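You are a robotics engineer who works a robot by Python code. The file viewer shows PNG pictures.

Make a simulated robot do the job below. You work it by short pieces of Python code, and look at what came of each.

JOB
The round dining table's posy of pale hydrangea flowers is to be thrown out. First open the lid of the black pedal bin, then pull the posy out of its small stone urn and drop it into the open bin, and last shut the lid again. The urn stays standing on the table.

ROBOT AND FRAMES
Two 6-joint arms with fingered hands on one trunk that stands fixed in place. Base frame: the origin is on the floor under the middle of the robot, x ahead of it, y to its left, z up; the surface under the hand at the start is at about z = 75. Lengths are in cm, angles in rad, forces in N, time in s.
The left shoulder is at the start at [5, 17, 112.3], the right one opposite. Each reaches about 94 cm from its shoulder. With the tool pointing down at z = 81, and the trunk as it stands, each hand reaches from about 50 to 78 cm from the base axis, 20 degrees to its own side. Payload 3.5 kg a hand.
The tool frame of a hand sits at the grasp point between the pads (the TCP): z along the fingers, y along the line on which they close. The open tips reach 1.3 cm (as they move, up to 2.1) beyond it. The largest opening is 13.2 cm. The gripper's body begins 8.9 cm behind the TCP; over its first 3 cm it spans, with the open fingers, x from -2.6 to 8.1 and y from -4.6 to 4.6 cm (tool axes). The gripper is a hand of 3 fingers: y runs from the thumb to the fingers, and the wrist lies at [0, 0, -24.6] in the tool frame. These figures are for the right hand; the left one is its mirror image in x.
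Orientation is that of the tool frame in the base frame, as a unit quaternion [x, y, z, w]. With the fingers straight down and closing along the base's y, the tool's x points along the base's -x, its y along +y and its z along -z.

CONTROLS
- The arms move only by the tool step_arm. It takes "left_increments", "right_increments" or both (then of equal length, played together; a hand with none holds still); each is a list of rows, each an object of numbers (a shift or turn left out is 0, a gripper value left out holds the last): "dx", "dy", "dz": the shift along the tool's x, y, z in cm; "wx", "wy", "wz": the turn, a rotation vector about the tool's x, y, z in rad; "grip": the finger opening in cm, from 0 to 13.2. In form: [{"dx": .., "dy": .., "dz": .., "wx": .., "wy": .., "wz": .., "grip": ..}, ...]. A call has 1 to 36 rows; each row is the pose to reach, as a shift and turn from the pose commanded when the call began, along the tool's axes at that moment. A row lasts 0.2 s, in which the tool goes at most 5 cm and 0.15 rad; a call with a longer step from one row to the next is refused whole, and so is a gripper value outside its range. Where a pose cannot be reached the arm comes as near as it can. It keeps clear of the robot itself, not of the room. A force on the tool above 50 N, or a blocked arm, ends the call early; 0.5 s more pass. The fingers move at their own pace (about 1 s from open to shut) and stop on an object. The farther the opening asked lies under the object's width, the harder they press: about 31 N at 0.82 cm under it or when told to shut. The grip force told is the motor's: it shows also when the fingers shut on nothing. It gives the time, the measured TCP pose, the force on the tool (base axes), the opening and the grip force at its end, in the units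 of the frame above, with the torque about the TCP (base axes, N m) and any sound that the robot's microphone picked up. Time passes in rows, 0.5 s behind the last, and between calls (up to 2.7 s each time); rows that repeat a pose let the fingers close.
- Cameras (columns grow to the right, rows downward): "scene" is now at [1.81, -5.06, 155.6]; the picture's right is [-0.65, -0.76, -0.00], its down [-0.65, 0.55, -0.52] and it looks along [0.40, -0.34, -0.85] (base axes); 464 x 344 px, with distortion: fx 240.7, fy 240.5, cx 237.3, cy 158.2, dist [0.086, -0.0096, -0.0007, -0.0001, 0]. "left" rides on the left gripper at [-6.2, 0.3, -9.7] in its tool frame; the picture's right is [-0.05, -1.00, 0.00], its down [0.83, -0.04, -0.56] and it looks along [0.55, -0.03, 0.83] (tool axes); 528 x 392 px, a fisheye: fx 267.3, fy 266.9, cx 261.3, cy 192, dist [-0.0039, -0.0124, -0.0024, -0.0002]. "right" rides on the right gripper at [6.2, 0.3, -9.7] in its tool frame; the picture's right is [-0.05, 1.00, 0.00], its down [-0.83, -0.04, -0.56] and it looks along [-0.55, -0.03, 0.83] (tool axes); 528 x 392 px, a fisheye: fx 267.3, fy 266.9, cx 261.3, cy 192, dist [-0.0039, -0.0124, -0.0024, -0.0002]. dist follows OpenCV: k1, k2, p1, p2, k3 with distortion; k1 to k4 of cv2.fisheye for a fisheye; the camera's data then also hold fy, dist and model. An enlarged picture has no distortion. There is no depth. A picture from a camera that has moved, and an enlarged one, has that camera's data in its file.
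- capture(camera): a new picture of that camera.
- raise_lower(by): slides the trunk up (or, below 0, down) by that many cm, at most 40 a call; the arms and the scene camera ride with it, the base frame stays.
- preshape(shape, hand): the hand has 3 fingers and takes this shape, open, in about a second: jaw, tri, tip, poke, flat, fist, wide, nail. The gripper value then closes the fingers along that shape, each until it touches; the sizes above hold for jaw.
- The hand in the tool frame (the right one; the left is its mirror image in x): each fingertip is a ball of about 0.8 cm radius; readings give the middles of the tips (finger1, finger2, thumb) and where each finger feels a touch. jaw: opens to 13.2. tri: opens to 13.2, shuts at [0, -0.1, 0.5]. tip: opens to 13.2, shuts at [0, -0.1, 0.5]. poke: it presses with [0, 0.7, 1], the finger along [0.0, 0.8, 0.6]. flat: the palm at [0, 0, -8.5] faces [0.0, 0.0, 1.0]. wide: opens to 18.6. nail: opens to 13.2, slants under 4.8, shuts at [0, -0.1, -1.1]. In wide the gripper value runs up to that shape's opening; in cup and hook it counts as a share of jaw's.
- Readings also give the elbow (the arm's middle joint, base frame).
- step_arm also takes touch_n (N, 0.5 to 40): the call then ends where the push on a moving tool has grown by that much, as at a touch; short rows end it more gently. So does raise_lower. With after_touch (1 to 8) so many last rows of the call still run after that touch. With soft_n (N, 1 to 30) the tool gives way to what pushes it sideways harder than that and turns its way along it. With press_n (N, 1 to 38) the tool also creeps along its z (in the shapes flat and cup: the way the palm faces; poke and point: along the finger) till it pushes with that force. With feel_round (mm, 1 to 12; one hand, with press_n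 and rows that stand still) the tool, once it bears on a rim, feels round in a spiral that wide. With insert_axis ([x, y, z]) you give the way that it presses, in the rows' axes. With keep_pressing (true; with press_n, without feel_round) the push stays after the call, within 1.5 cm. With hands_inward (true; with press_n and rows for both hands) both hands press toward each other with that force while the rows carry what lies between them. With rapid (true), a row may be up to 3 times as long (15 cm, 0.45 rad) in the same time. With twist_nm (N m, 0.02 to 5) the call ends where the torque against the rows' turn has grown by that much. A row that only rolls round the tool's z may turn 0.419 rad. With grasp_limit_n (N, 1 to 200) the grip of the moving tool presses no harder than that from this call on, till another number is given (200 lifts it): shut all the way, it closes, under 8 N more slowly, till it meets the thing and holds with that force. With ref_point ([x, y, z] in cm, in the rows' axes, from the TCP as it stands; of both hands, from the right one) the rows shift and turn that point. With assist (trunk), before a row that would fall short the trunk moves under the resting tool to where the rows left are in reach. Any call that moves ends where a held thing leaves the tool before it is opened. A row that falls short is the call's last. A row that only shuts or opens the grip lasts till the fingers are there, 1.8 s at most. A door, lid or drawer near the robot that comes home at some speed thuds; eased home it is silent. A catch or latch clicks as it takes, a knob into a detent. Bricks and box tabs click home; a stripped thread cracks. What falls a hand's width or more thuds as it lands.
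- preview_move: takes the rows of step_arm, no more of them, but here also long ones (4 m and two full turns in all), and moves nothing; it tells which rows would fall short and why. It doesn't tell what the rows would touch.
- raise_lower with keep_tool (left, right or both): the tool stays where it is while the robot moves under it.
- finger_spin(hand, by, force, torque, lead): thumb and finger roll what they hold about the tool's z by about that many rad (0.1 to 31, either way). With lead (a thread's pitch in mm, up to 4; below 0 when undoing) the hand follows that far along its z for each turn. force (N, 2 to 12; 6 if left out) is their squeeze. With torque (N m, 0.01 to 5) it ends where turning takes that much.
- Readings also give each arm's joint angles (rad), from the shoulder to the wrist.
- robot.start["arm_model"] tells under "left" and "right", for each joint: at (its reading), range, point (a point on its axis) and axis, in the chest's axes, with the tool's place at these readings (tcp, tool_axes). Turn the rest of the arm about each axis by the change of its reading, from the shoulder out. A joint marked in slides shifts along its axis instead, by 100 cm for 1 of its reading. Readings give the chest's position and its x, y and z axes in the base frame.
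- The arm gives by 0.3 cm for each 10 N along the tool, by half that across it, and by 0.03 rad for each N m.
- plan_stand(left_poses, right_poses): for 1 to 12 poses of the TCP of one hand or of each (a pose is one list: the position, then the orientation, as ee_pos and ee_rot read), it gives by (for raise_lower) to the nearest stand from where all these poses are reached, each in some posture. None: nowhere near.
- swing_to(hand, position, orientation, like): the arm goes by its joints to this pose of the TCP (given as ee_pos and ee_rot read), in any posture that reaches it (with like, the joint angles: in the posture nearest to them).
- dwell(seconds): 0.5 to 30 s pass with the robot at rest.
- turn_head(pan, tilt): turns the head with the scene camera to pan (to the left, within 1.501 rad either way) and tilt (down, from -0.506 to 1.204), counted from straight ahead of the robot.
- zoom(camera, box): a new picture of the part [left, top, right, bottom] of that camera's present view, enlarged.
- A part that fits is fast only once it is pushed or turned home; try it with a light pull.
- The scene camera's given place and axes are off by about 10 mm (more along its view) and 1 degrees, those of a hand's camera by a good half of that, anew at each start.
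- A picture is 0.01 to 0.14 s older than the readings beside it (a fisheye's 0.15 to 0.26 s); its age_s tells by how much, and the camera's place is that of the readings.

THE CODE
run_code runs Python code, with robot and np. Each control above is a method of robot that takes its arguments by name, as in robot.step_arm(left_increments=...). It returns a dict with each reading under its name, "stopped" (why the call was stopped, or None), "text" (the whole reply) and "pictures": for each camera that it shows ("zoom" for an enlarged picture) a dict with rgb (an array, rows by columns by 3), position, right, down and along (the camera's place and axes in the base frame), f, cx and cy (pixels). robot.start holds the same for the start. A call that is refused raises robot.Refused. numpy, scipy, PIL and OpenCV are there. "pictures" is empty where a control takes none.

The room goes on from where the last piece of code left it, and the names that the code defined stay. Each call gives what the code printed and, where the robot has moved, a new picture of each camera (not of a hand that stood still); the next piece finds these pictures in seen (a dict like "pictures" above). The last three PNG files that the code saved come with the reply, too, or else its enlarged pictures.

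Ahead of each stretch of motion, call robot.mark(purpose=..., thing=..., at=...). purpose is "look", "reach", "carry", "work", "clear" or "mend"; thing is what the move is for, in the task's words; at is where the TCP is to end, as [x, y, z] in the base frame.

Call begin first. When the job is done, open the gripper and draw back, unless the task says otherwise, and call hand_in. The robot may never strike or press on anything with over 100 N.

Request:
begin()

```text
The code runs in /workdir/runs/start0.
t: 0.0
left_ee_pos: [54.79, -2.79, 112.79]
left_ee_rot: [0.0, 1.0, 0.0, 0.0]
left_ft_force: [0.6, -0.4, -0.4]
left_torque: [0.01, 0.03, 0.01]
left_gripper_width: 13.17
left_grip_force: 0.2
left_shape: jaw
left_fingertips: [[-1.26, 7.42, 0.42], [1.26, 7.38, 0.51], [0.01, -7.5, 0.45]]
left_joint angles: [-0.377, 2.011, 0.0, 0.171, 0.0, -2.011, 1.948]
left_elbow: [46.29, 0.65, 133.18]
right_ee_pos: [40.27, -54.93, 105.53]
right_ee_rot: [0.0, 1.0, 0.0, 0.0]
right_ft_force: [-0.7, 0.9, 0.3]
right_torque: [0.02, 0.02, -0.01]
right_gripper_width: 13.2
right_grip_force: 0.1
right_shape: jaw
right_fingertips: [[1.16, 7.36, 0.42], [-1.19, 7.36, 0.52], [-0.04, -7.51, 0.41]]
right_joint angles: [0.822, 1.906, 0.0, 0.127, 0.0, -1.906, -2.393]
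right_elbow: [33.78, -47.78, 127.05]
trunk travel left (down, up): [-60.8, 10.2]
chest position: [0.04, -0.09, 112.32]
chest axes: [[1.0, 0.0, 0.0], [0.0, 1.0, 0.0007], [0.0, -0.0007, 1.0]]
head pan, tilt: [-0.707, 1.019]
at 0 s; pictures: scene, right, left
```

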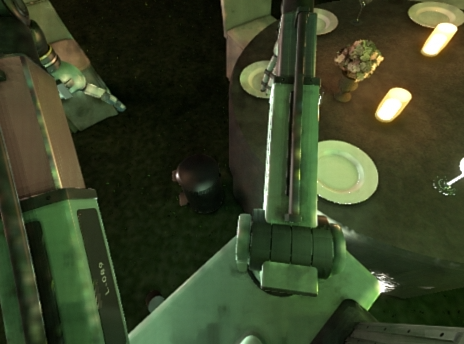

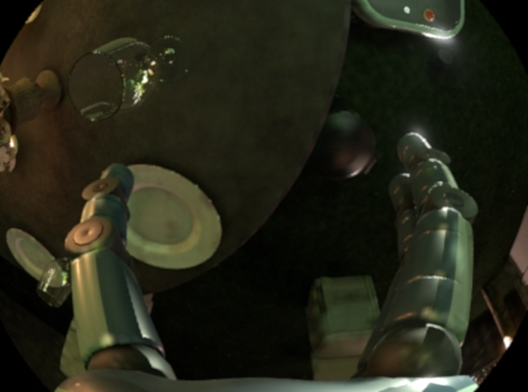

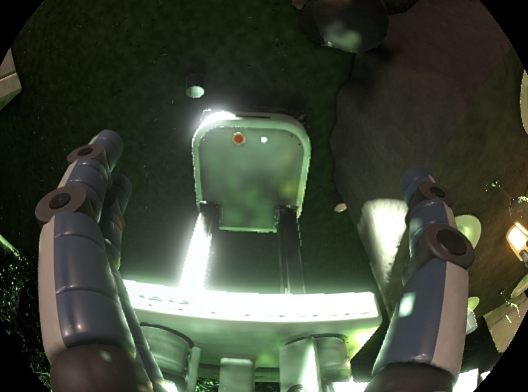

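```python
import json
from PIL import Image
print({k:(v if k!='pictures' and k!='text' else None) for k,v in robot.start.items()})
for c,p in robot.start['pictures'].items():
    print(c,{k:v for k,v in p.items() if k!='rgb'})
z1=robot.zoom(camera='scene',box=[150,140,250,230])
z2=robot.zoom(camera='scene',box=[310,25,410,115])
z3=robot.zoom(camera='right',box=[295,90,405,200])
for z in (z1,z2,z3):
    print({k:(v if k!='rgb' else v.shape) for k,v in z['pictures']['zoom'].items()})
```

```text
{'stopped': None, 'text': None, 't': 0.0, 'left_ee_pos': [54.79, -2.79, 112.79], 'left_ee_rot': [0.0, 1.0, 0.0, 0.0], 'left_ft_force': [0.6, -0.4, -0.4], 'left_torque': [0.01, 0.03, 0.01], 'left_gripper_width': 13.17, 'left_grip_force': 0.2, 'left_shape': 'jaw', 'left_fingertips': [[-1.26, 7.42, 0.42], [1.26, 7.38, 0.51], [0.01, -7.5, 0.45]], 'left_joint angles': [-0.377, 2.011, 0.0, 0.171, 0.0, -2.011, 1.948], 'left_elbow': [46.29, 0.65, 133.18], 'right_ee_pos': [40.27, -54.93, 105.53], 'right_ee_rot': [0.0, 1.0, 0.0, 0.0], 'right_ft_force': [-0.7, 0.9, 0.3], 'right_torque': [0.02, 0.02, -0.01], 'right_gripper_width': 13.2, 'right_grip_force': 0.1, 'right_shape': 'jaw', 'right_fingertips': [[1.16, 7.36, 0.42], [-1.19, 7.36, 0.52], [-0.04, -7.51, 0.41]], 'right_joint angles': [0.822, 1.906, 0.0, 0.127, 0.0, -1.906, -2.393], 'right_elbow': [33.78, -47.78, 127.05], 'trunk travel left (down, up)': [-60.8, 10.2], 'chest position': [0.04, -0.09, 112.32], 'chest axes': [[1.0, 0.0, 0.0], [0.0, 1.0, 0.0007], [0.0, -0.0007, 1.0]], 'head pan, tilt': [-0.707, 1.019], 'pictures': None, 'arm_model': {'left': {'at': [-0.37647, 2.00992, 0.0, 0.17174, 0.0, -2.00992, 1.94726], 'range': [[-1.8675, 1.8675], [0.66323, 2.40855], [0.0, 0.0], [0.0, 0.27925], [-2.86234, 2.86234], [-2.00713, 2.00713], [-3.00197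, 3.00197]], 'point': [[5.0, 17.07, -12.94], [5.0, 17.07, 0.06], [30.25, 7.1, 12.82], [46.39, 0.72, 20.97], [46.39, 0.72, 20.97], [54.81, -2.6, 25.23], [54.81, -2.61, 18.73]], 'axis': [[0.0, 0.0007, 1.0], [-0.3677, -0.93, 0.0006], [0.0, 0.0, 0.0], [0.8417, -0.3325, 0.4253], [-0.8417, 0.3325, -0.4253], [-0.3676, -0.93, 0.0006], [0.0, 0.0006, 1.0]], 'slides': [False, False, False, True, False, False, False], 'tcp': [54.81, -2.62, 0.59], 'tool_axes': [[-1.0, 0.0, 0.0], [0.0, 1.0, -0.0006], [0.0, -0.0006, -1.0]]}, 'right': {'at': [0.8217, 1.90555, 0.0, 0.12776, 0.0, -1.90555, -2.3925], 'range': [[-1.8675, 1.8675], [0.66323, 2.40855], [0.0, 0.0], [0.0, 0.27925], [-2.86234, 2.86234], [-2.00713, 2.00713], [-3.00197, 3.00197]], 'point': [[5.0, -16.93, -12.92], [5.0, -16.93, 0.08], [24.3, -37.67, 9.95], [33.8, -47.88, 14.81], [33.8, -47.88, 14.81], [40.23, -54.79, 18.1], [40.23, -54.8, 11.6]], 'axis': [[0.0, -0.0007, -1.0], [-0.7323, -0.681, 0.0005], [0.0, 0.0, 0.0], [0.6432, -0.6914, 0.329], [0.6432, -0.6914, 0.329], [-0.7323, -0.681, 0.0005], [0.0, -0.0007, -1.0]], 'slides': [False, False, False, True, False, False, False], 'tcp': [40.23, -54.81, -6.53], 'tool_axes': [[-1.0, 0.0001, 0.0], [0.0001, 1.0, -0.0007], [0.0, -0.0007, -1.0]]}}}
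scene {'position': array([  1.81,  -5.06, 155.6 ]), 'right': array([-6.491e-01, -7.607e-01, -5.000e-04]), 'down': array([-0.648 ,  0.5533, -0.5233]), 'along': array([ 0.3984, -0.3394, -0.8521]), 'f': 240.7, 'cx': 237.3, 'cy': 158.2, 'fy': 240.5, 'dist': array([ 0.086 , -0.0096, -0.0007, -0.0001,  0.    ]), 'model': 'radial', 'age_s': 0.092}
right {'position': array([ 34.12, -54.53, 115.41]), 'right': array([0.0521, 0.9986, 0.0012]), 'down': array([ 0.8313, -0.0441,  0.5541]), 'along': array([ 0.5533, -0.0279, -0.8324]), 'f': 267.3, 'cx': 261.3, 'cy': 192.0, 'fy': 266.9, 'dist': array([-0.0039, -0.0124, -0.0024, -0.0002]), 'model': 'fisheye', 'age_s': 0.214}
left {'position': array([ 60.95,  -2.54, 122.51]), 'right': array([ 5.090e-02, -9.988e-01, -4.000e-04]), 'down': array([-0.831 , -0.0426,  0.5546]), 'along': array([-0.5539, -0.0279, -0.8321]), 'f': 267.3, 'cx': 261.3, 'cy': 192.0, 'fy': 266.9, 'dist': array([-0.0039, -0.0124, -0.0024, -0.0002]), 'model': 'fisheye', 'age_s': 0.182}
{'position': array([  1.81,  -5.06, 155.6 ]), 'right': array([-6.491e-01, -7.607e-01, -5.000e-04]), 'down': array([-0.648 ,  0.5533, -0.5233]), 'along': array([ 0.3984, -0.3394, -0.8521]), 'f': 934.9, 'cx': 374.7, 'cy': 70.6, 'age_s': 0.092, 'rgb': (348, 464, 3)}
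{'position': array([  1.81,  -5.06, 155.6 ]), 'right': array([-6.491e-01, -7.607e-01, -5.000e-04]), 'down': array([-0.648 ,  0.5533, -0.5233]), 'along': array([ 0.3984, -0.3394, -0.8521]), 'f': 955.3, 'cx': -237.2, 'cy': 512.5, 'age_s': 0.092, 'rgb': (348, 464, 3)}
{'position': array([ 34.12, -54.53, 115.41]), 'right': array([0.0521, 0.9986, 0.0012]), 'down': array([ 0.8313, -0.0441,  0.5541]), 'along': array([ 0.5533, -0.0279, -0.8324]), 'f': 1037.7, 'cx': -131.5, 'cy': 480.9, 'age_s': 0.214, 'rgb': (528, 528, 3)}
at 0 s; pictures: 002_zoom.png, 003_zoom.png, 004_zoom.png
```

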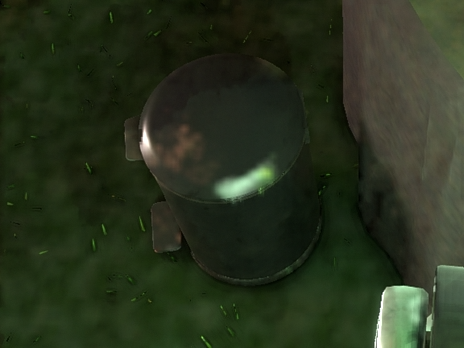

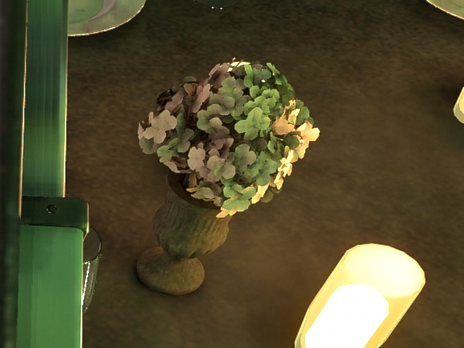

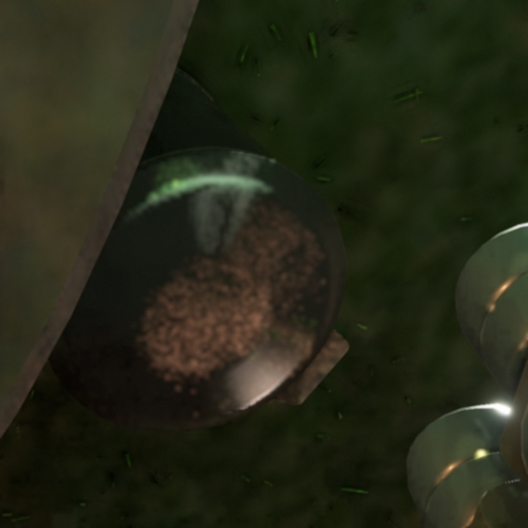

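```python
import cv2
from scipy.spatial.transform import Rotation as R
np.set_printoptions(precision=2,suppress=True)
def ray(p,u,v):
    fy=p.get('fy',p['f'])
    K=np.array([[p['f'],0,p['cx']],[0,fy,p['cy']],[0,0,1.]])
    pt=np.array([[[u,v]]],float)
    m=p.get('model')
    if m=='fisheye':
        x,y=cv2.fisheye.undistortPoints(pt,K,np.array(p['dist'],float))[0,0]
    elif m=='radial':
        x,y=cv2.undistortPoints(pt,K,np.array(p['dist'],float))[0,0]
    else:
        x,y=(u-p['cx'])/p['f'],(v-p['cy'])/fy
    d=x*np.array(p['right'])+y*np.array(p['down'])+np.array(p['along'])
    return np.array(p['position'],float),d/np.linalg.norm(d)
def onz(p,u,v,z):
    o,d=ray(p,u,v); return o+d*(z-o[2])/d[2]
def proj(p,X):
    X=np.atleast_2d(np.array(X,float))-np.array(p['position'])
    c=np.stack([X@np.array(p['right']),X@np.array(p['down']),X@np.array(p['along'])],1)
    fy=p.get('fy',p['f'])
    K=np.array([[p['f'],0,p['cx']],[0,fy,p['cy']],[0,0,1.]])
    m=p.get('model')
    if m=='fisheye':
        r=np.hypot(c[:,0],c[:,1])+1e-9; th=np.arctan2(r,c[:,2]); k=p['dist']
        td=th*(1+k[0]*th**2+k[1]*th**4+k[2]*th**6+k[3]*th**8)
        return np.stack([p['f']*td*c[:,0]/r+p['cx'],fy*td*c[:,1]/r+p['cy']],1)
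    if m=='radial':
        return cv2.projectPoints(c.reshape(-1,1,3),np.zeros(3),np.zeros(3),K,np.array(p['dist'],float))[0][:,0]
    return np.stack([p['f']*c[:,0]/c[:,2]+p['cx'],fy*c[:,1]/c[:,2]+p['cy']],1)
def tri(*rs):
    A=np.zeros((3,3));b=np.zeros(3)
    for o,d in rs:
        M=np.eye(3)-np.outer(d,d);A+=M;b+=M@o
    X=np.linalg.solve(A,b)
    return X,[round(float(np.linalg.norm(np.cross(X-o,d))),2) for o,d in rs]
def bright(rgb,g=0.55):
    return (255*(rgb/255.)**g).astype(np.uint8)
def save(p,name,g=0.55,s=2,marks=None):
    im=cv2.resize(bright(p['rgb'],g),None,fx=s,fy=s,interpolation=cv2.INTER_CUBIC)
    if marks is not None:
        for X,col in marks:
            for u,v in proj(p,X):
                if abs(u)<5000 and abs(v)<5000: cv2.circle(im,(int((u+.5)*s),int((v+.5)*s)),1,col,-1)
    Image.fromarray(im).save(name)
def Z(cam,box): return robot.zoom(camera=cam,box=box)['pictures']['zoom']
S0=robot.start['pictures']
zs_bin=z1['pictures']['zoom']; zs_posy=z2['pictures']['zoom']; zr_bin=z3['pictures']['zoom']
zl_bin=Z('left',[285,0,405,90])
save(zs_bin,'a.png');save(zl_bin,'b.png');save(S0['scene'],'c.png',s=2)
print({k:v for k,v in zl_bin.items() if k!='rgb'})
```

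```text
{'position': array([ 60.95,  -2.54, 122.51]), 'right': array([ 0.05, -1.  , -0.  ]), 'down': array([-0.83, -0.04,  0.55]), 'along': array([-0.55, -0.03, -0.83]), 'f': 780.9, 'cx': -73.5, 'cy': 823.8, 'age_s': 0.182}
at 0 s; pictures: a.png, b.png, c.png
```

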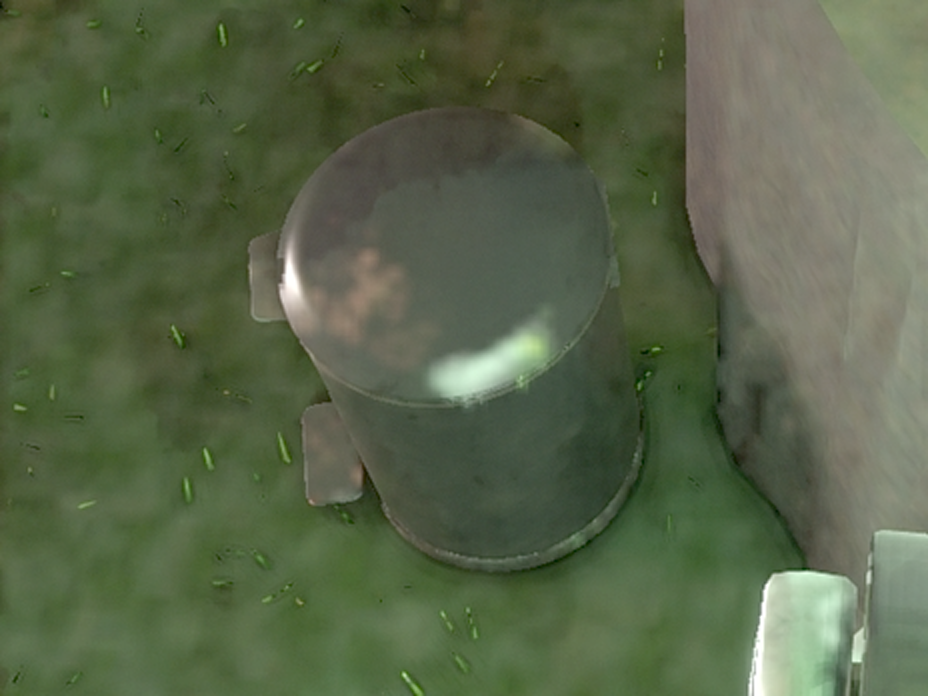

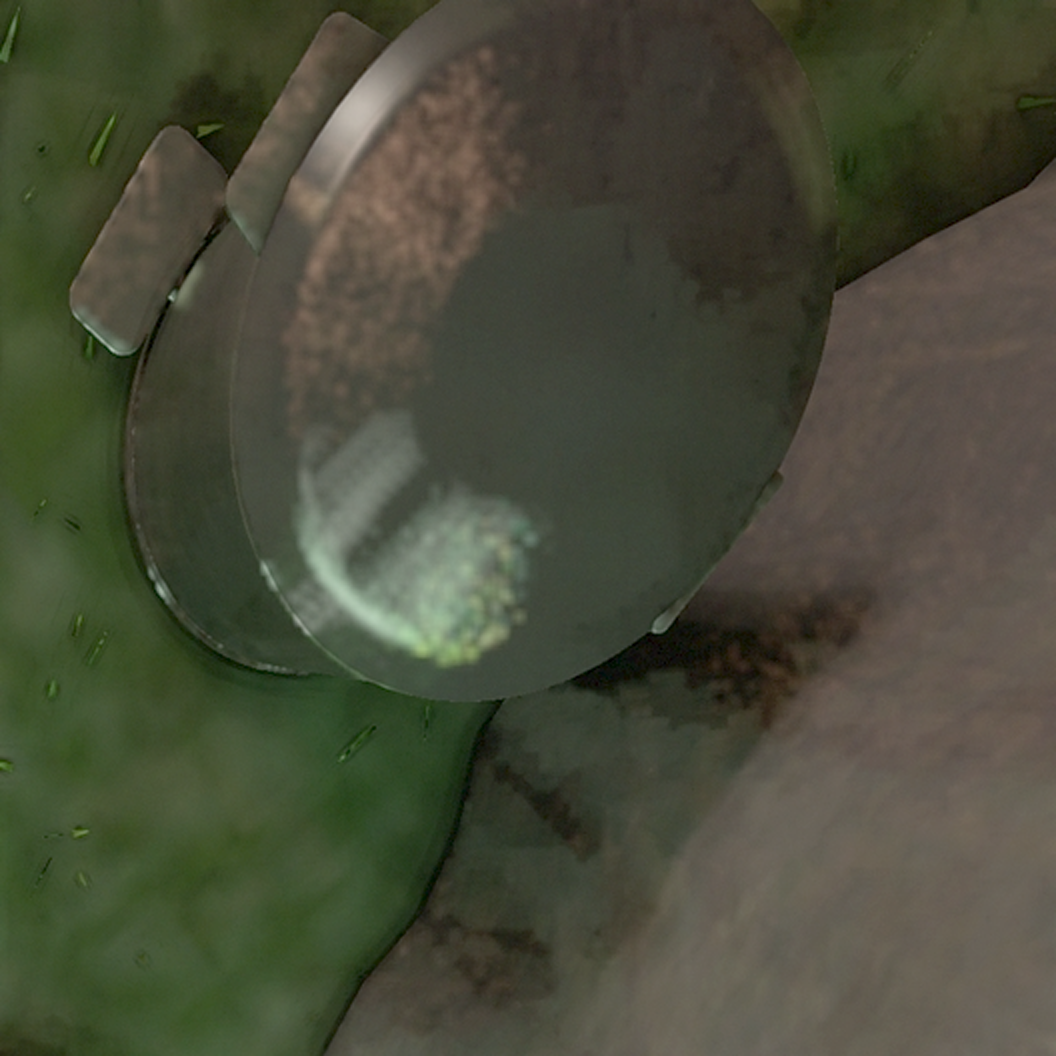

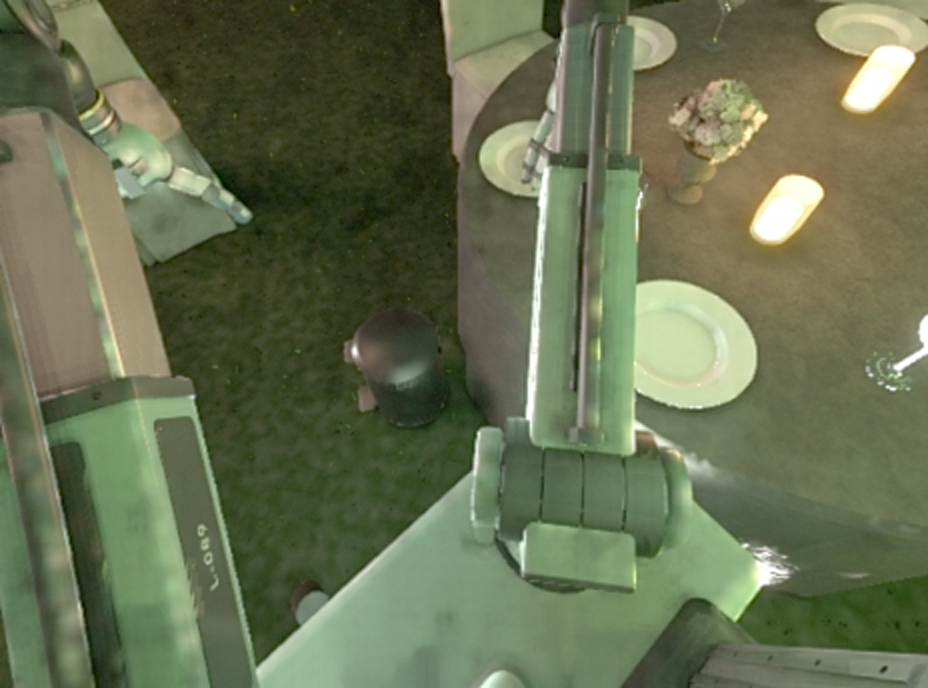

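```python
A=tri(ray(zs_bin,254/2,319/2),ray(zl_bin,228/2,200/2),ray(zr_bin,347,343));print('tabA',A)
B=tri(ray(zs_bin,250/2,240/2),ray(zl_bin,335/2,12/2),ray(zr_bin,300,403));print('tabB',B)
print('pedA',tri(ray(zs_bin,310/2,504/2),ray(zl_bin,72/2,300/2)))
print('pedB',tri(ray(zs_bin,303/2,408/2),ray(zl_bin,170/2,127/2)))
print('hinge',tri(ray(zs_bin,617/2,287/2),ray(zl_bin,658/2,632/2)))
for z in (26,28,30,32):
    for p,pts in ((zs_bin,[(280,270),(300,345),(350,388),(430,405),(520,385),(580,335),(611,250),(595,175),(540,125),(460,107),(380,125),(310,180)]),
              (zl_bin,[(231,400),(245,520),(300,625),(400,692),(480,700),(600,668),(720,565),(800,420),(836,250),(810,90),(755,5),(435,5),(300,170)])):
        P=np.array([onz(p,u/2,v/2,z) for u,v in pts])
        M=np.c_[2*P[:,:2],np.ones(len(P))];s=np.linalg.lstsq(M,(P[:,:2]**2).sum(1),rcond=None)[0]
        r=np.sqrt(s[2]+s[0]**2+s[1]**2);print(z,s[:2],round(r,2),np.std(np.linalg.norm(P[:,:2]-s[:2],axis=1)).round(2))
P=np.array([onz(zs_bin,u/2,v/2,0) for u,v in [(385,515),(430,556),(500,572),(570,553),(620,508),(645,440)]])
M=np.c_[2*P[:,:2],np.ones(len(P))];s=np.linalg.lstsq(M,(P[:,:2]**2).sum(1),rcond=None)[0];print('base',s[:2],np.sqrt(s[2]+s[0]**2+s[1]**2))
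zr_posy=Z('right',[0,50,110,180])
save(zr_posy,'a.png',s=2);save(S0['right'],'b.png');save(S0['left'],'c.png')
```

```text
tabA (array([ 74.37, -16.6 ,  33.68]), [3.29, 1.89, 2.04])
tabB (array([ 79.87, -19.81,  34.28]), [3.35, 1.96, 1.95])
pedA (array([ 78.93, -15.6 , -16.95]), [0.91, 0.91])
pedB (array([ 87.63, -20.69, -16.44]), [1.01, 1.01])
hinge (array([ 61.29, -43.14,  23.2 ]), [2.2, 2.2])
26 [ 70.27 -32.09] 13.2 0.13
26 [ 72.28 -34.34] 13.99 0.1
28 [ 69.21 -31.67] 13.0 0.13
28 [ 72.05 -33.68] 13.7 0.09
30 [ 68.15 -31.26] 12.79 0.13
30 [ 71.81 -33.02] 13.41 0.09
32 [ 67.1  -30.84] 12.59 0.13
32 [ 71.58 -32.36] 13.12 0.09
base [ 65.17 -30.51] 12.393412689608123
at 0 s; pictures: a.png, b.png, c.png
```

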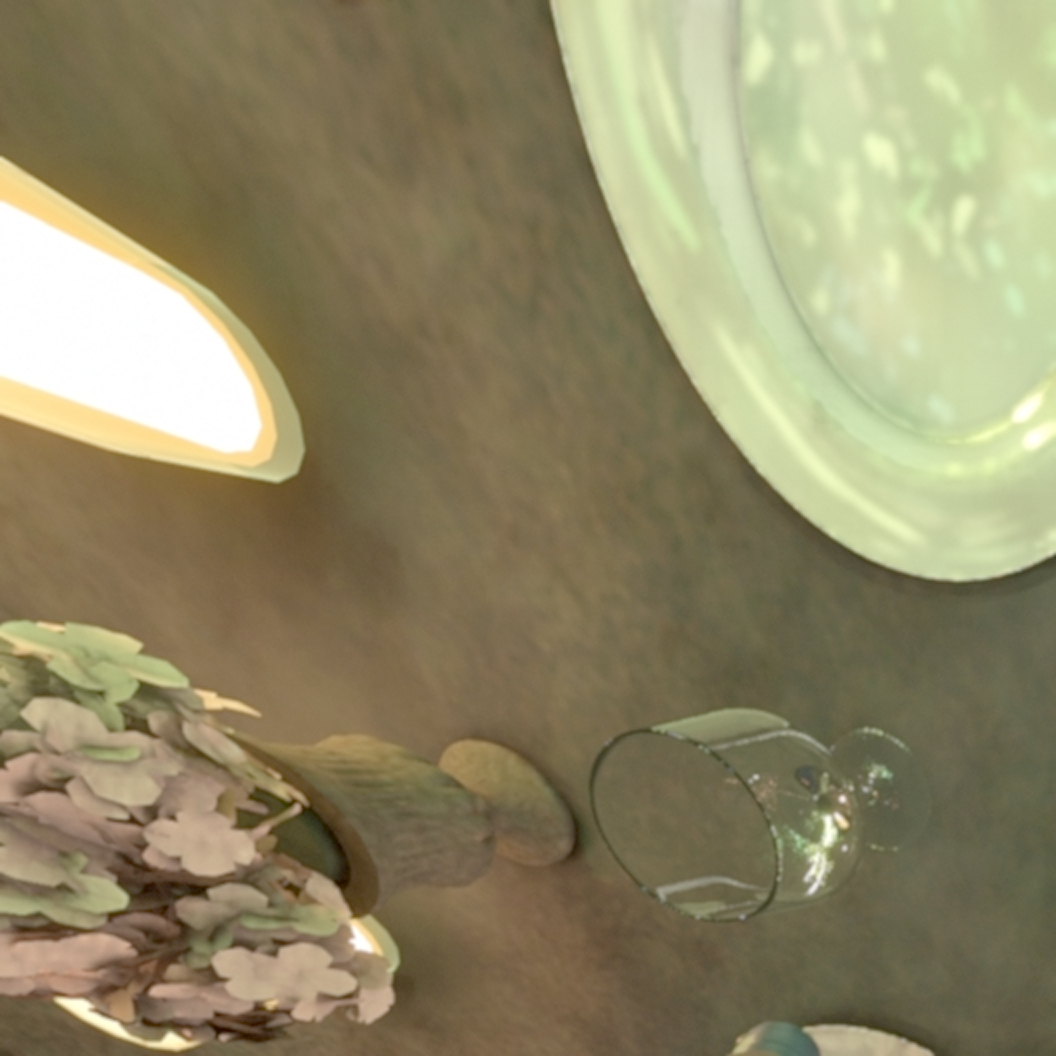

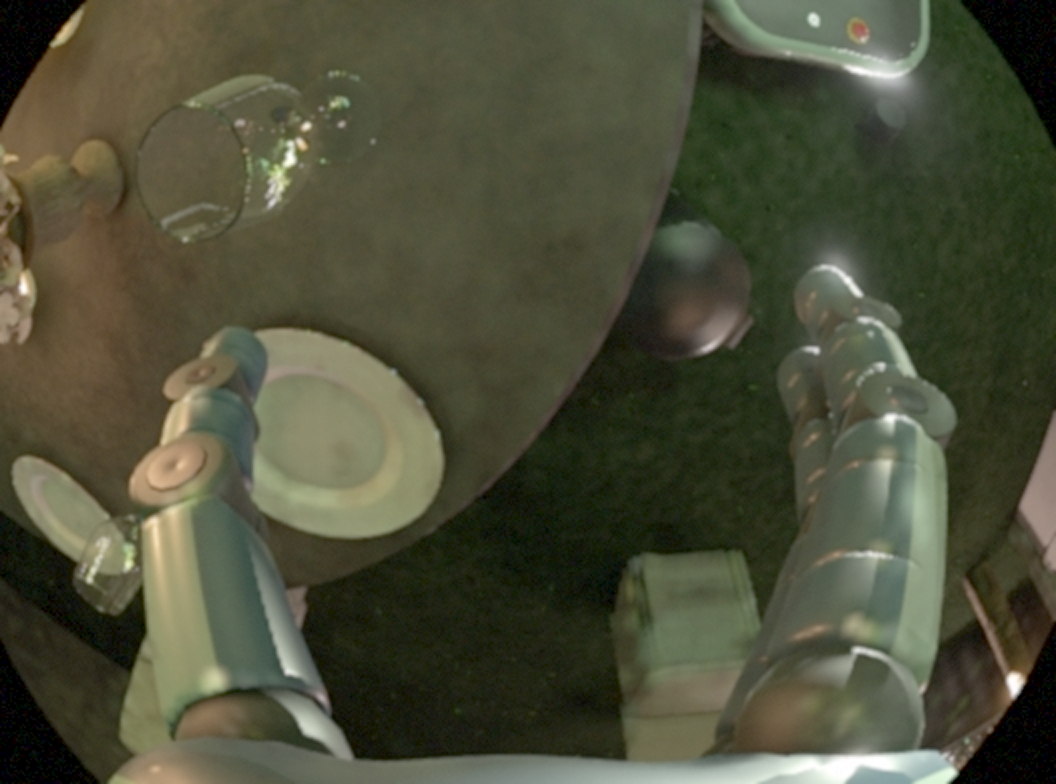

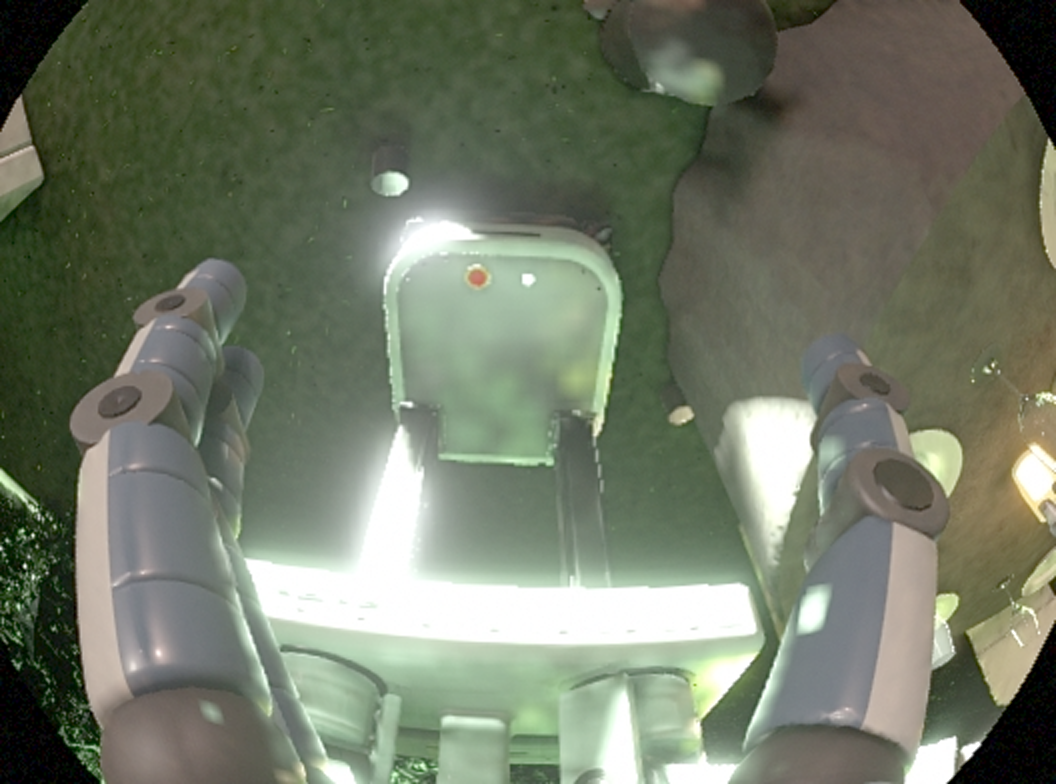

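```python
def circ(P):
    P=np.array(P);M=np.c_[2*P[:,:2],np.ones(len(P))];s=np.linalg.lstsq(M,(P[:,:2]**2).sum(1),rcond=None)[0]
    return s[:2],round(float(np.sqrt(s[2]+s[0]**2+s[1]**2)),2)
print('LR tabA',tri(ray(zl_bin,228/2,200/2),ray(zr_bin,347,343)))
print('LR tabB',tri(ray(zl_bin,335/2,12/2),ray(zr_bin,300,403)))
r0=S0['right'];s0=S0['scene'];l0=S0['left']
P=[onz(r0,u/2,v/2,75) for u,v in [(703,5),(692,110),(665,210),(625,305),(560,410),(480,497),(400,553),(310,586)]]
print(np.array(P));print(circ(P))
P=[onz(s0,u/2,v/2,75) for u,v in [(555,45),(500,85),(468,140),(462,210),(490,280),(660,445),(730,487),(850,520),(925,527)]]
print(np.array(P));print(circ(P))
print('urn foot',tri(ray(zs_posy,170,270),ray(zr_posy,507/2,803/2)),onz(zs_posy,170,270,75.5),onz(zr_posy,507/2,803/2,75.5))
print('glass foot',onz(zr_posy,880/2,790/2,75.3))
for z in (88,90,92,94): print('glass rim',onz(zr_posy,686/2,825/2,z))
print('candle',onz(s0,772/2,228/2,75),onz(s0,862/2,100/2,75))
print('plate',onz(s0,680/2,343/2,76),onz(r0,325/2,432/2,76),onz(s0,525/2,158/2,76))
for z in (92,94,96,98,100): print('posy',onz(zs_posy,230,135,z))
print('can',onz(l0,388/2,150/2,0),onz(l0,390/2,183/2,10))
print('base',[onz(l0,u/2,v/2,25) for u,v in [(410,235),(600,240)]])
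print('cloth',np.array([onz(l0,u/2,v/2,2) for u,v in [(712,110),(700,155),(675,185),(660,280),(672,390)]]))
print('cloth',np.array([onz(zs_bin,u/2,v/2,2) for u,v in [(718,290),(718,410),(735,460),(805,560)]]))
print('chair',onz(r0,690/2,555/2,0),onz(s0,200/2,250/2,0))
save(zs_posy,'a.png',g=0.8,s=2)
```

```text
LR tabA (array([ 75.  , -16.78,  37.07]), [0.5, 0.5])
LR tabB (array([ 80.45, -19.82,  37.4 ]), [0.55, 0.55])
[[ 28.52 -41.04  75.  ]
 [ 37.01 -41.94  75.  ]
 [ 45.15 -43.85  75.  ]
 [ 53.44 -46.86  75.  ]
 [ 64.11 -52.52  75.  ]
 [ 75.38 -61.24  75.  ]
 [ 85.19 -72.27  75.  ]
 [ 93.64 -87.63  75.  ]]
(array([  23.86, -116.26]), 75.43)
[[  94.31 -114.42   75.  ]
 [  91.09  -90.25   75.  ]
 [  79.93  -69.5    75.  ]
 [  62.84  -53.34   75.  ]
 [  44.13  -45.29   75.  ]
 [   0.37  -44.3    75.  ]
 [ -10.58  -47.24   75.  ]
 [ -24.09  -56.59   75.  ]
 [ -30.98  -63.8    75.  ]]
(array([  21.58, -113.83]), 73.03)
urn foot (array([ 35.45, -99.29,  71.  ]), [0.22, 0.22]) [ 33.67 -94.58  75.5 ] [ 35.36 -94.49  75.5 ]
glass foot [ 35.94 -68.48  75.3 ]
glass rim [ 36.33 -73.91  88.  ]
glass rim [ 36.17 -72.49  90.  ]
glass rim [ 36.01 -71.08  92.  ]
glass rim [ 35.85 -69.67  94.  ]
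candle [ 15.09 -99.85  75.  ] [  24.85 -152.24   75.  ]
plate [  9.96 -61.9   76.  ] [ 65.01 -75.76  76.  ] [ 65.14 -74.96  76.  ]
posy [ 35.01 -96.69  92.  ]
posy [ 33.97 -93.81  94.  ]
posy [ 32.92 -90.93  96.  ]
posy [ 31.88 -88.05  98.  ]
posy [ 30.84 -85.16 100.  ]
can [42.19 27.4   0.  ] [36.36 24.7  10.  ]
base [array([29.25, 17.49, 25.  ]), array([ 29.85, -18.89,  25.  ])]
cloth [[ 56.95 -45.33   2.  ]
 [ 45.81 -43.93   2.  ]
 [ 37.8  -38.93   2.  ]
 [ 13.41 -38.97   2.  ]
 [-19.15 -48.53   2.  ]]
cloth [[ 63.29 -53.63   2.  ]
 [ 54.18 -45.99   2.  ]
 [ 49.61 -44.09   2.  ]
 [ 38.88 -42.79   2.  ]]
chair [188.34  -1.83   0.  ] [170.17  -3.32   0.  ]
at 0 s; pictures: a.png
```

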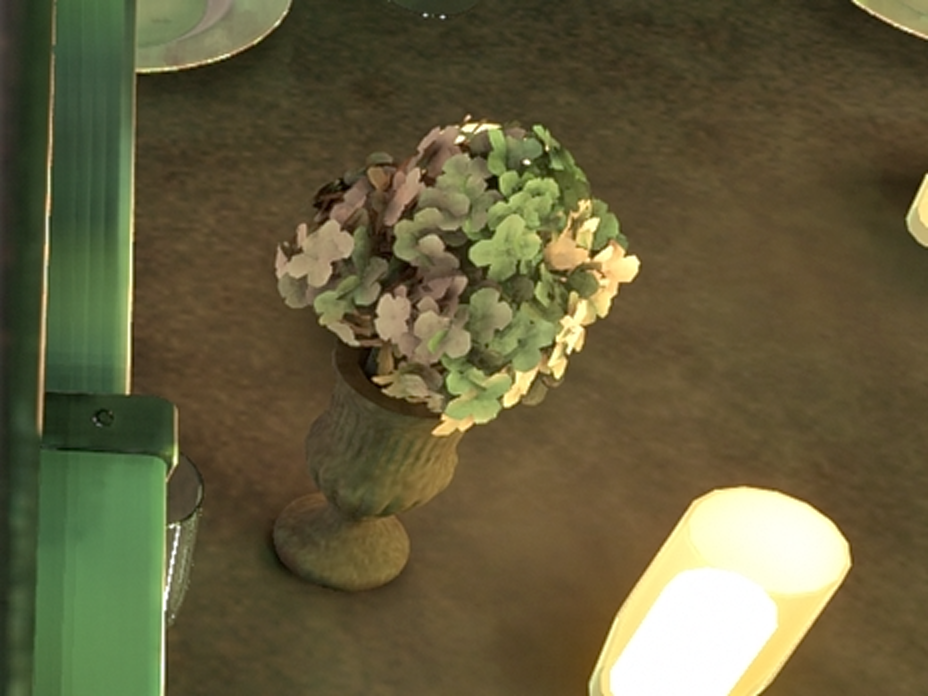

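```python
from scipy.spatial.transform import Slerp
last=robot.start
def pose(h,r=None):
    r=r or last
    return np.array(r[h+'_ee_pos'],float),R.from_quat(r[h+'_ee_rot'])
def frame(z,y):
    z=np.array(z,float);z/=np.linalg.norm(z);y=np.array(y,float);y=y-z*(y@z);y/=np.linalg.norm(y)
    return R.from_matrix(np.c_[np.cross(y,z),y,z])
def rows_from(h,poses,grips=None,base=None):
    p0,R0=base or pose(h);out=[]
    for i,(p,Q) in enumerate(poses):
        d=R0.inv().apply(np.array(p)-p0);w=(R0.inv()*Q).as_rotvec()
        r=dict(zip(('dx','dy','dz','wx','wy','wz'),[round(float(x),4) for x in (*d,*w)]))
        if grips is not None and grips[i] is not None: r['grip']=round(float(grips[i]),2)
        out.append(r)
    return out
def ease(n,a=0.25):
    t=np.linspace(0,1,2001);v=np.minimum(1,np.minimum(t,1-t)/a);v=v*v*(3-2*v)+0.03
    s=np.cumsum(v);s=(s-s[0])/(s[-1]-s[0]);return np.interp(np.arange(1,n+1)/n,t,s)
def bez(P,s):
    P=[np.array(p,float) for p in P]
    while len(P)>1: P=[(1-s)*a+s*b for a,b in zip(P[:-1],P[1:])]
    return P[0]
def path(P,Q0,Q1,n,a=0.25):
    ss=np.linspace(0,1,201);pts=np.array([bez(P,s) for s in ss]);L=np.r_[0,np.cumsum(np.linalg.norm(np.diff(pts,axis=0),axis=1))]+ss*1e-6
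    sl=Slerp([0,1],R.concatenate([Q0,Q1]))
    return [(bez(P,np.interp(s*L[-1],L,ss)),sl(min(s,1))) for s in ease(n,a)]
def steps(h,ps):
    q=[pose(h)]+ps
    return round(max(np.linalg.norm(b[0]-a[0]) for a,b in zip(q[:-1],q[1:])),2),round(max((a[1].inv()*b[1]).magnitude() for a,b in zip(q[:-1],q[1:])),3)
def armgeo(h,p,Q,zs):
    w=p-24.6*Q.apply([0,0,1]);s=np.array([5,17 if h=='left' else -17,zs]);d=w-s;L=np.linalg.norm(d)
    return dict(w=w.round(1),L=round(L,1),pitch=round(np.degrees(np.arcsin(d[2]/L))),yaw=round(np.degrees(np.arctan2(d[1],d[0]))),bend=round(np.degrees(np.arccos(d@Q.apply([0,0,1])/L))),tab=round(np.hypot(w[0]-23.5,w[1]+116)-75,1))
def show(r):
    global last; last=r; print(r['text'])
UP=np.array([0,0,1.])
er=np.array([0.487,0.873,0]);eh=np.array([0.873,-0.487,0])
a,t=np.radians(30),np.radians(16)
QL=frame(np.cos(t)*(np.cos(a)*eh-np.sin(a)*er)-np.sin(t)*UP,-UP)
pL=np.array([76.5,-18.3,35])-11*QL.apply([0,0,1])+[0,0,1.5]
print(pL,armgeo('left',pL,QL,72.3),armgeo('left',np.array([76.5,-18.3,35]),QL,72.3))
yaw=np.radians(-68.5);pt=np.radians(32)
zR=np.array([np.cos(yaw)*np.cos(pt),np.sin(yaw)*np.cos(pt),-np.sin(pt)])
QR=frame(zR,[-np.sin(yaw),np.cos(yaw),0]);pR=np.array([29.3,-77.5,106.5])
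print(QR.as_matrix(),armgeo('right',pR,QR,72.3),armgeo('right',pR,QR,112.3))
n=16
p0,Q0=pose('left');psL=path([p0,pL+[0,0,40]],Q0,QL,n)
p0,Q0=pose('right');psR=path([p0,(p0+pR)/2+[0,0,3],pR],Q0,QR,n)
print(steps('left',psL),steps('right',psR))
for p,Q in psL[::3]: print(armgeo('left',p,Q,112.3))
rl=rows_from('left',psL,list(np.linspace(13,5.5,n)));rr=rows_from('right',psR)
print(robot.preview_move(left_increments=rl,right_increments=rr)['text'])
```

```text
[71.08 -9.22 39.53] {'w': array([59. , 11.1, 46.3]), 'L': np.float64(60.2), 'pitch': -26, 'yaw': -6, 'bend': 50, 'tab': np.float64(56.9)} {'w': array([64.4,  2. , 41.8]), 'L': np.float64(68.4), 'pitch': -26, 'yaw': -14, 'bend': 43, 'tab': np.float64(49.9)}
[[-0.19  0.93  0.31]
 [ 0.49  0.37 -0.79]
 [-0.85 -0.   -0.53]] {'w': array([ 21.7, -58.1, 119.5]), 'L': np.float64(64.8), 'pitch': 47, 'yaw': -68, 'bend': 79, 'tab': np.float64(-17.1)} {'w': array([ 21.7, -58.1, 119.5]), 'L': np.float64(44.9), 'pitch': 9, 'yaw': -68, 'bend': 41, 'tab': np.float64(-17.1)}
(np.float64(3.1), 0.114) (np.float64(2.09), 0.126)
{'w': array([ 54.8,  -2.6, 137.2]), 'L': np.float64(59.1), 'pitch': 25, 'yaw': -21, 'bend': 115, 'tab': np.float64(42.6)}
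{'w': array([ 55.9,   1.3, 131.1]), 'L': np.float64(56.5), 'pitch': 19, 'yaw': -17, 'bend': 102, 'tab': np.float64(46.7)}
{'w': array([ 57. ,   6.4, 119.9]), 'L': np.float64(53.6), 'pitch': 8, 'yaw': -12, 'bend': 81, 'tab': np.float64(51.9)}
{'w': array([ 57.8,   9.9, 106.6]), 'L': np.float64(53.6), 'pitch': -6, 'yaw': -8, 'bend': 62, 'tab': np.float64(55.5)}
{'w': array([58.6, 11.2, 92. ]), 'L': np.float64(57.6), 'pitch': -21, 'yaw': -6, 'bend': 51, 'tab': np.float64(57.0)}
{'w': array([59. , 11.1, 86.3]), 'L': np.float64(60.2), 'pitch': -26, 'yaw': -6, 'bend': 50, 'tab': np.float64(56.9)}
every row is in reach
left fingertips at the last pose, as now bent (base frame): [[71.3, -7.2, 72.3], [69.3, -8.4, 72.3], [72.4, -11.2, 86.7]]
right fingertips at the last pose, as now bent (base frame): [[36.1, -74.5, 105.4], [36.5, -75.7, 107.4], [22.4, -80.5, 106.4]]
at 0 s; pictures: scene
```

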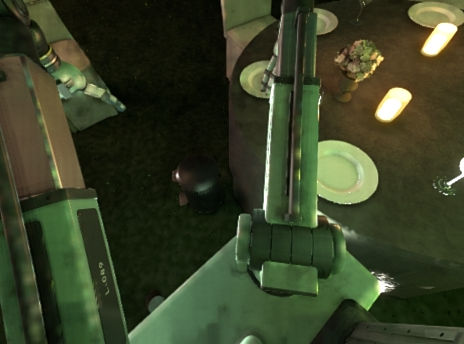

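```python
pR=np.array([29.8,-78.7,106.2])
p0,Q0=pose('right');psR=path([p0,(p0+pR)/2+[0,0,3],pR],Q0,QR,n);rr=rows_from('right',psR)
robot.mark(purpose='reach',thing="the pedal bin's lid",at=[round(float(x),1) for x in pL])
show(robot.step_arm(left_increments=rl,right_increments=rr))
```

```text
t: 4.5
left_ee_pos: [71.06, -9.04, 79.39]
left_ee_rot: [-0.212, 0.771, -0.579, 0.158]
left_ft_force: [-0.4, 0.2, 0.5]
left_torque: [-0.03, 0.0, 0.0]
left_gripper_width: 5.43
left_grip_force: 0.1
left_shape: jaw
left_fingertips: [[-1.15, 3.5, 0.49], [1.16, 3.51, 0.51], [0.06, -3.64, 0.38]]
left_joint angles: [-0.105, 1.126, 0.0, 0.182, 1.564, -0.88, 1.223]
left_elbow: [49.81, 12.0, 90.64]
right_ee_pos: [29.68, -78.6, 106.29]
right_ee_rot: [0.493, 0.722, -0.273, 0.401]
right_ft_force: [-0.4, 0.2, -0.7]
right_torque: [0.0, 0.01, -0.01]
right_gripper_width: 13.2
right_grip_force: 0.0
right_shape: jaw
right_fingertips: [[1.16, 7.36, 0.42], [-1.19, 7.36, 0.52], [-0.04, -7.51, 0.41]]
right_joint angles: [1.187, 1.726, 0.0, 0.04, -0.01, -0.712, -1.557]
right_elbow: [18.29, -49.97, 118.04]
left joints allow a turn about the tool's z of: [4.189, -1.745]
right joints allow a turn about the tool's z of: [4.538, -1.396]
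trunk travel left (down, up): [-60.8, 10.2]
chest position: [0.03, -0.09, 112.32]
chest axes: [[1.0, 0.0, 0.0001], [0.0, 1.0, 0.0006], [-0.0001, -0.0006, 1.0]]
head pan, tilt: [-0.707, 1.019]
at 5 s; pictures: scene, right, left
```

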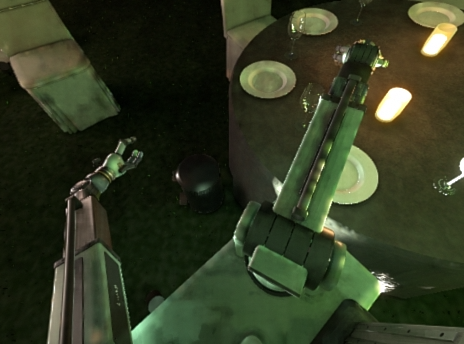

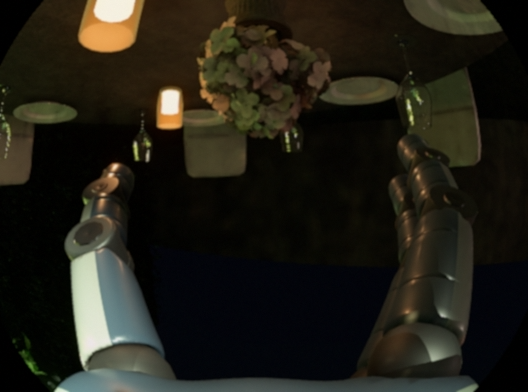

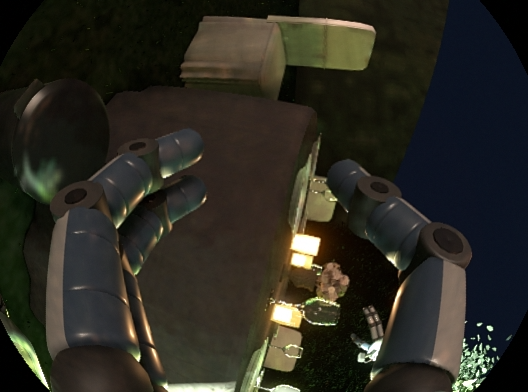

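```python
S1=dict(seen)
zl1=Z('left',[0,65,145,210]);zr1=Z('right',[190,0,340,150]);zs1=Z('scene',[160,140,245,225])
save(zl1,'a.png',g=0.5);save(zr1,'b.png',g=0.6);save(zs1,'c.png',g=0.5)
```

```text
at 5 s; pictures: a.png, b.png, c.png
```

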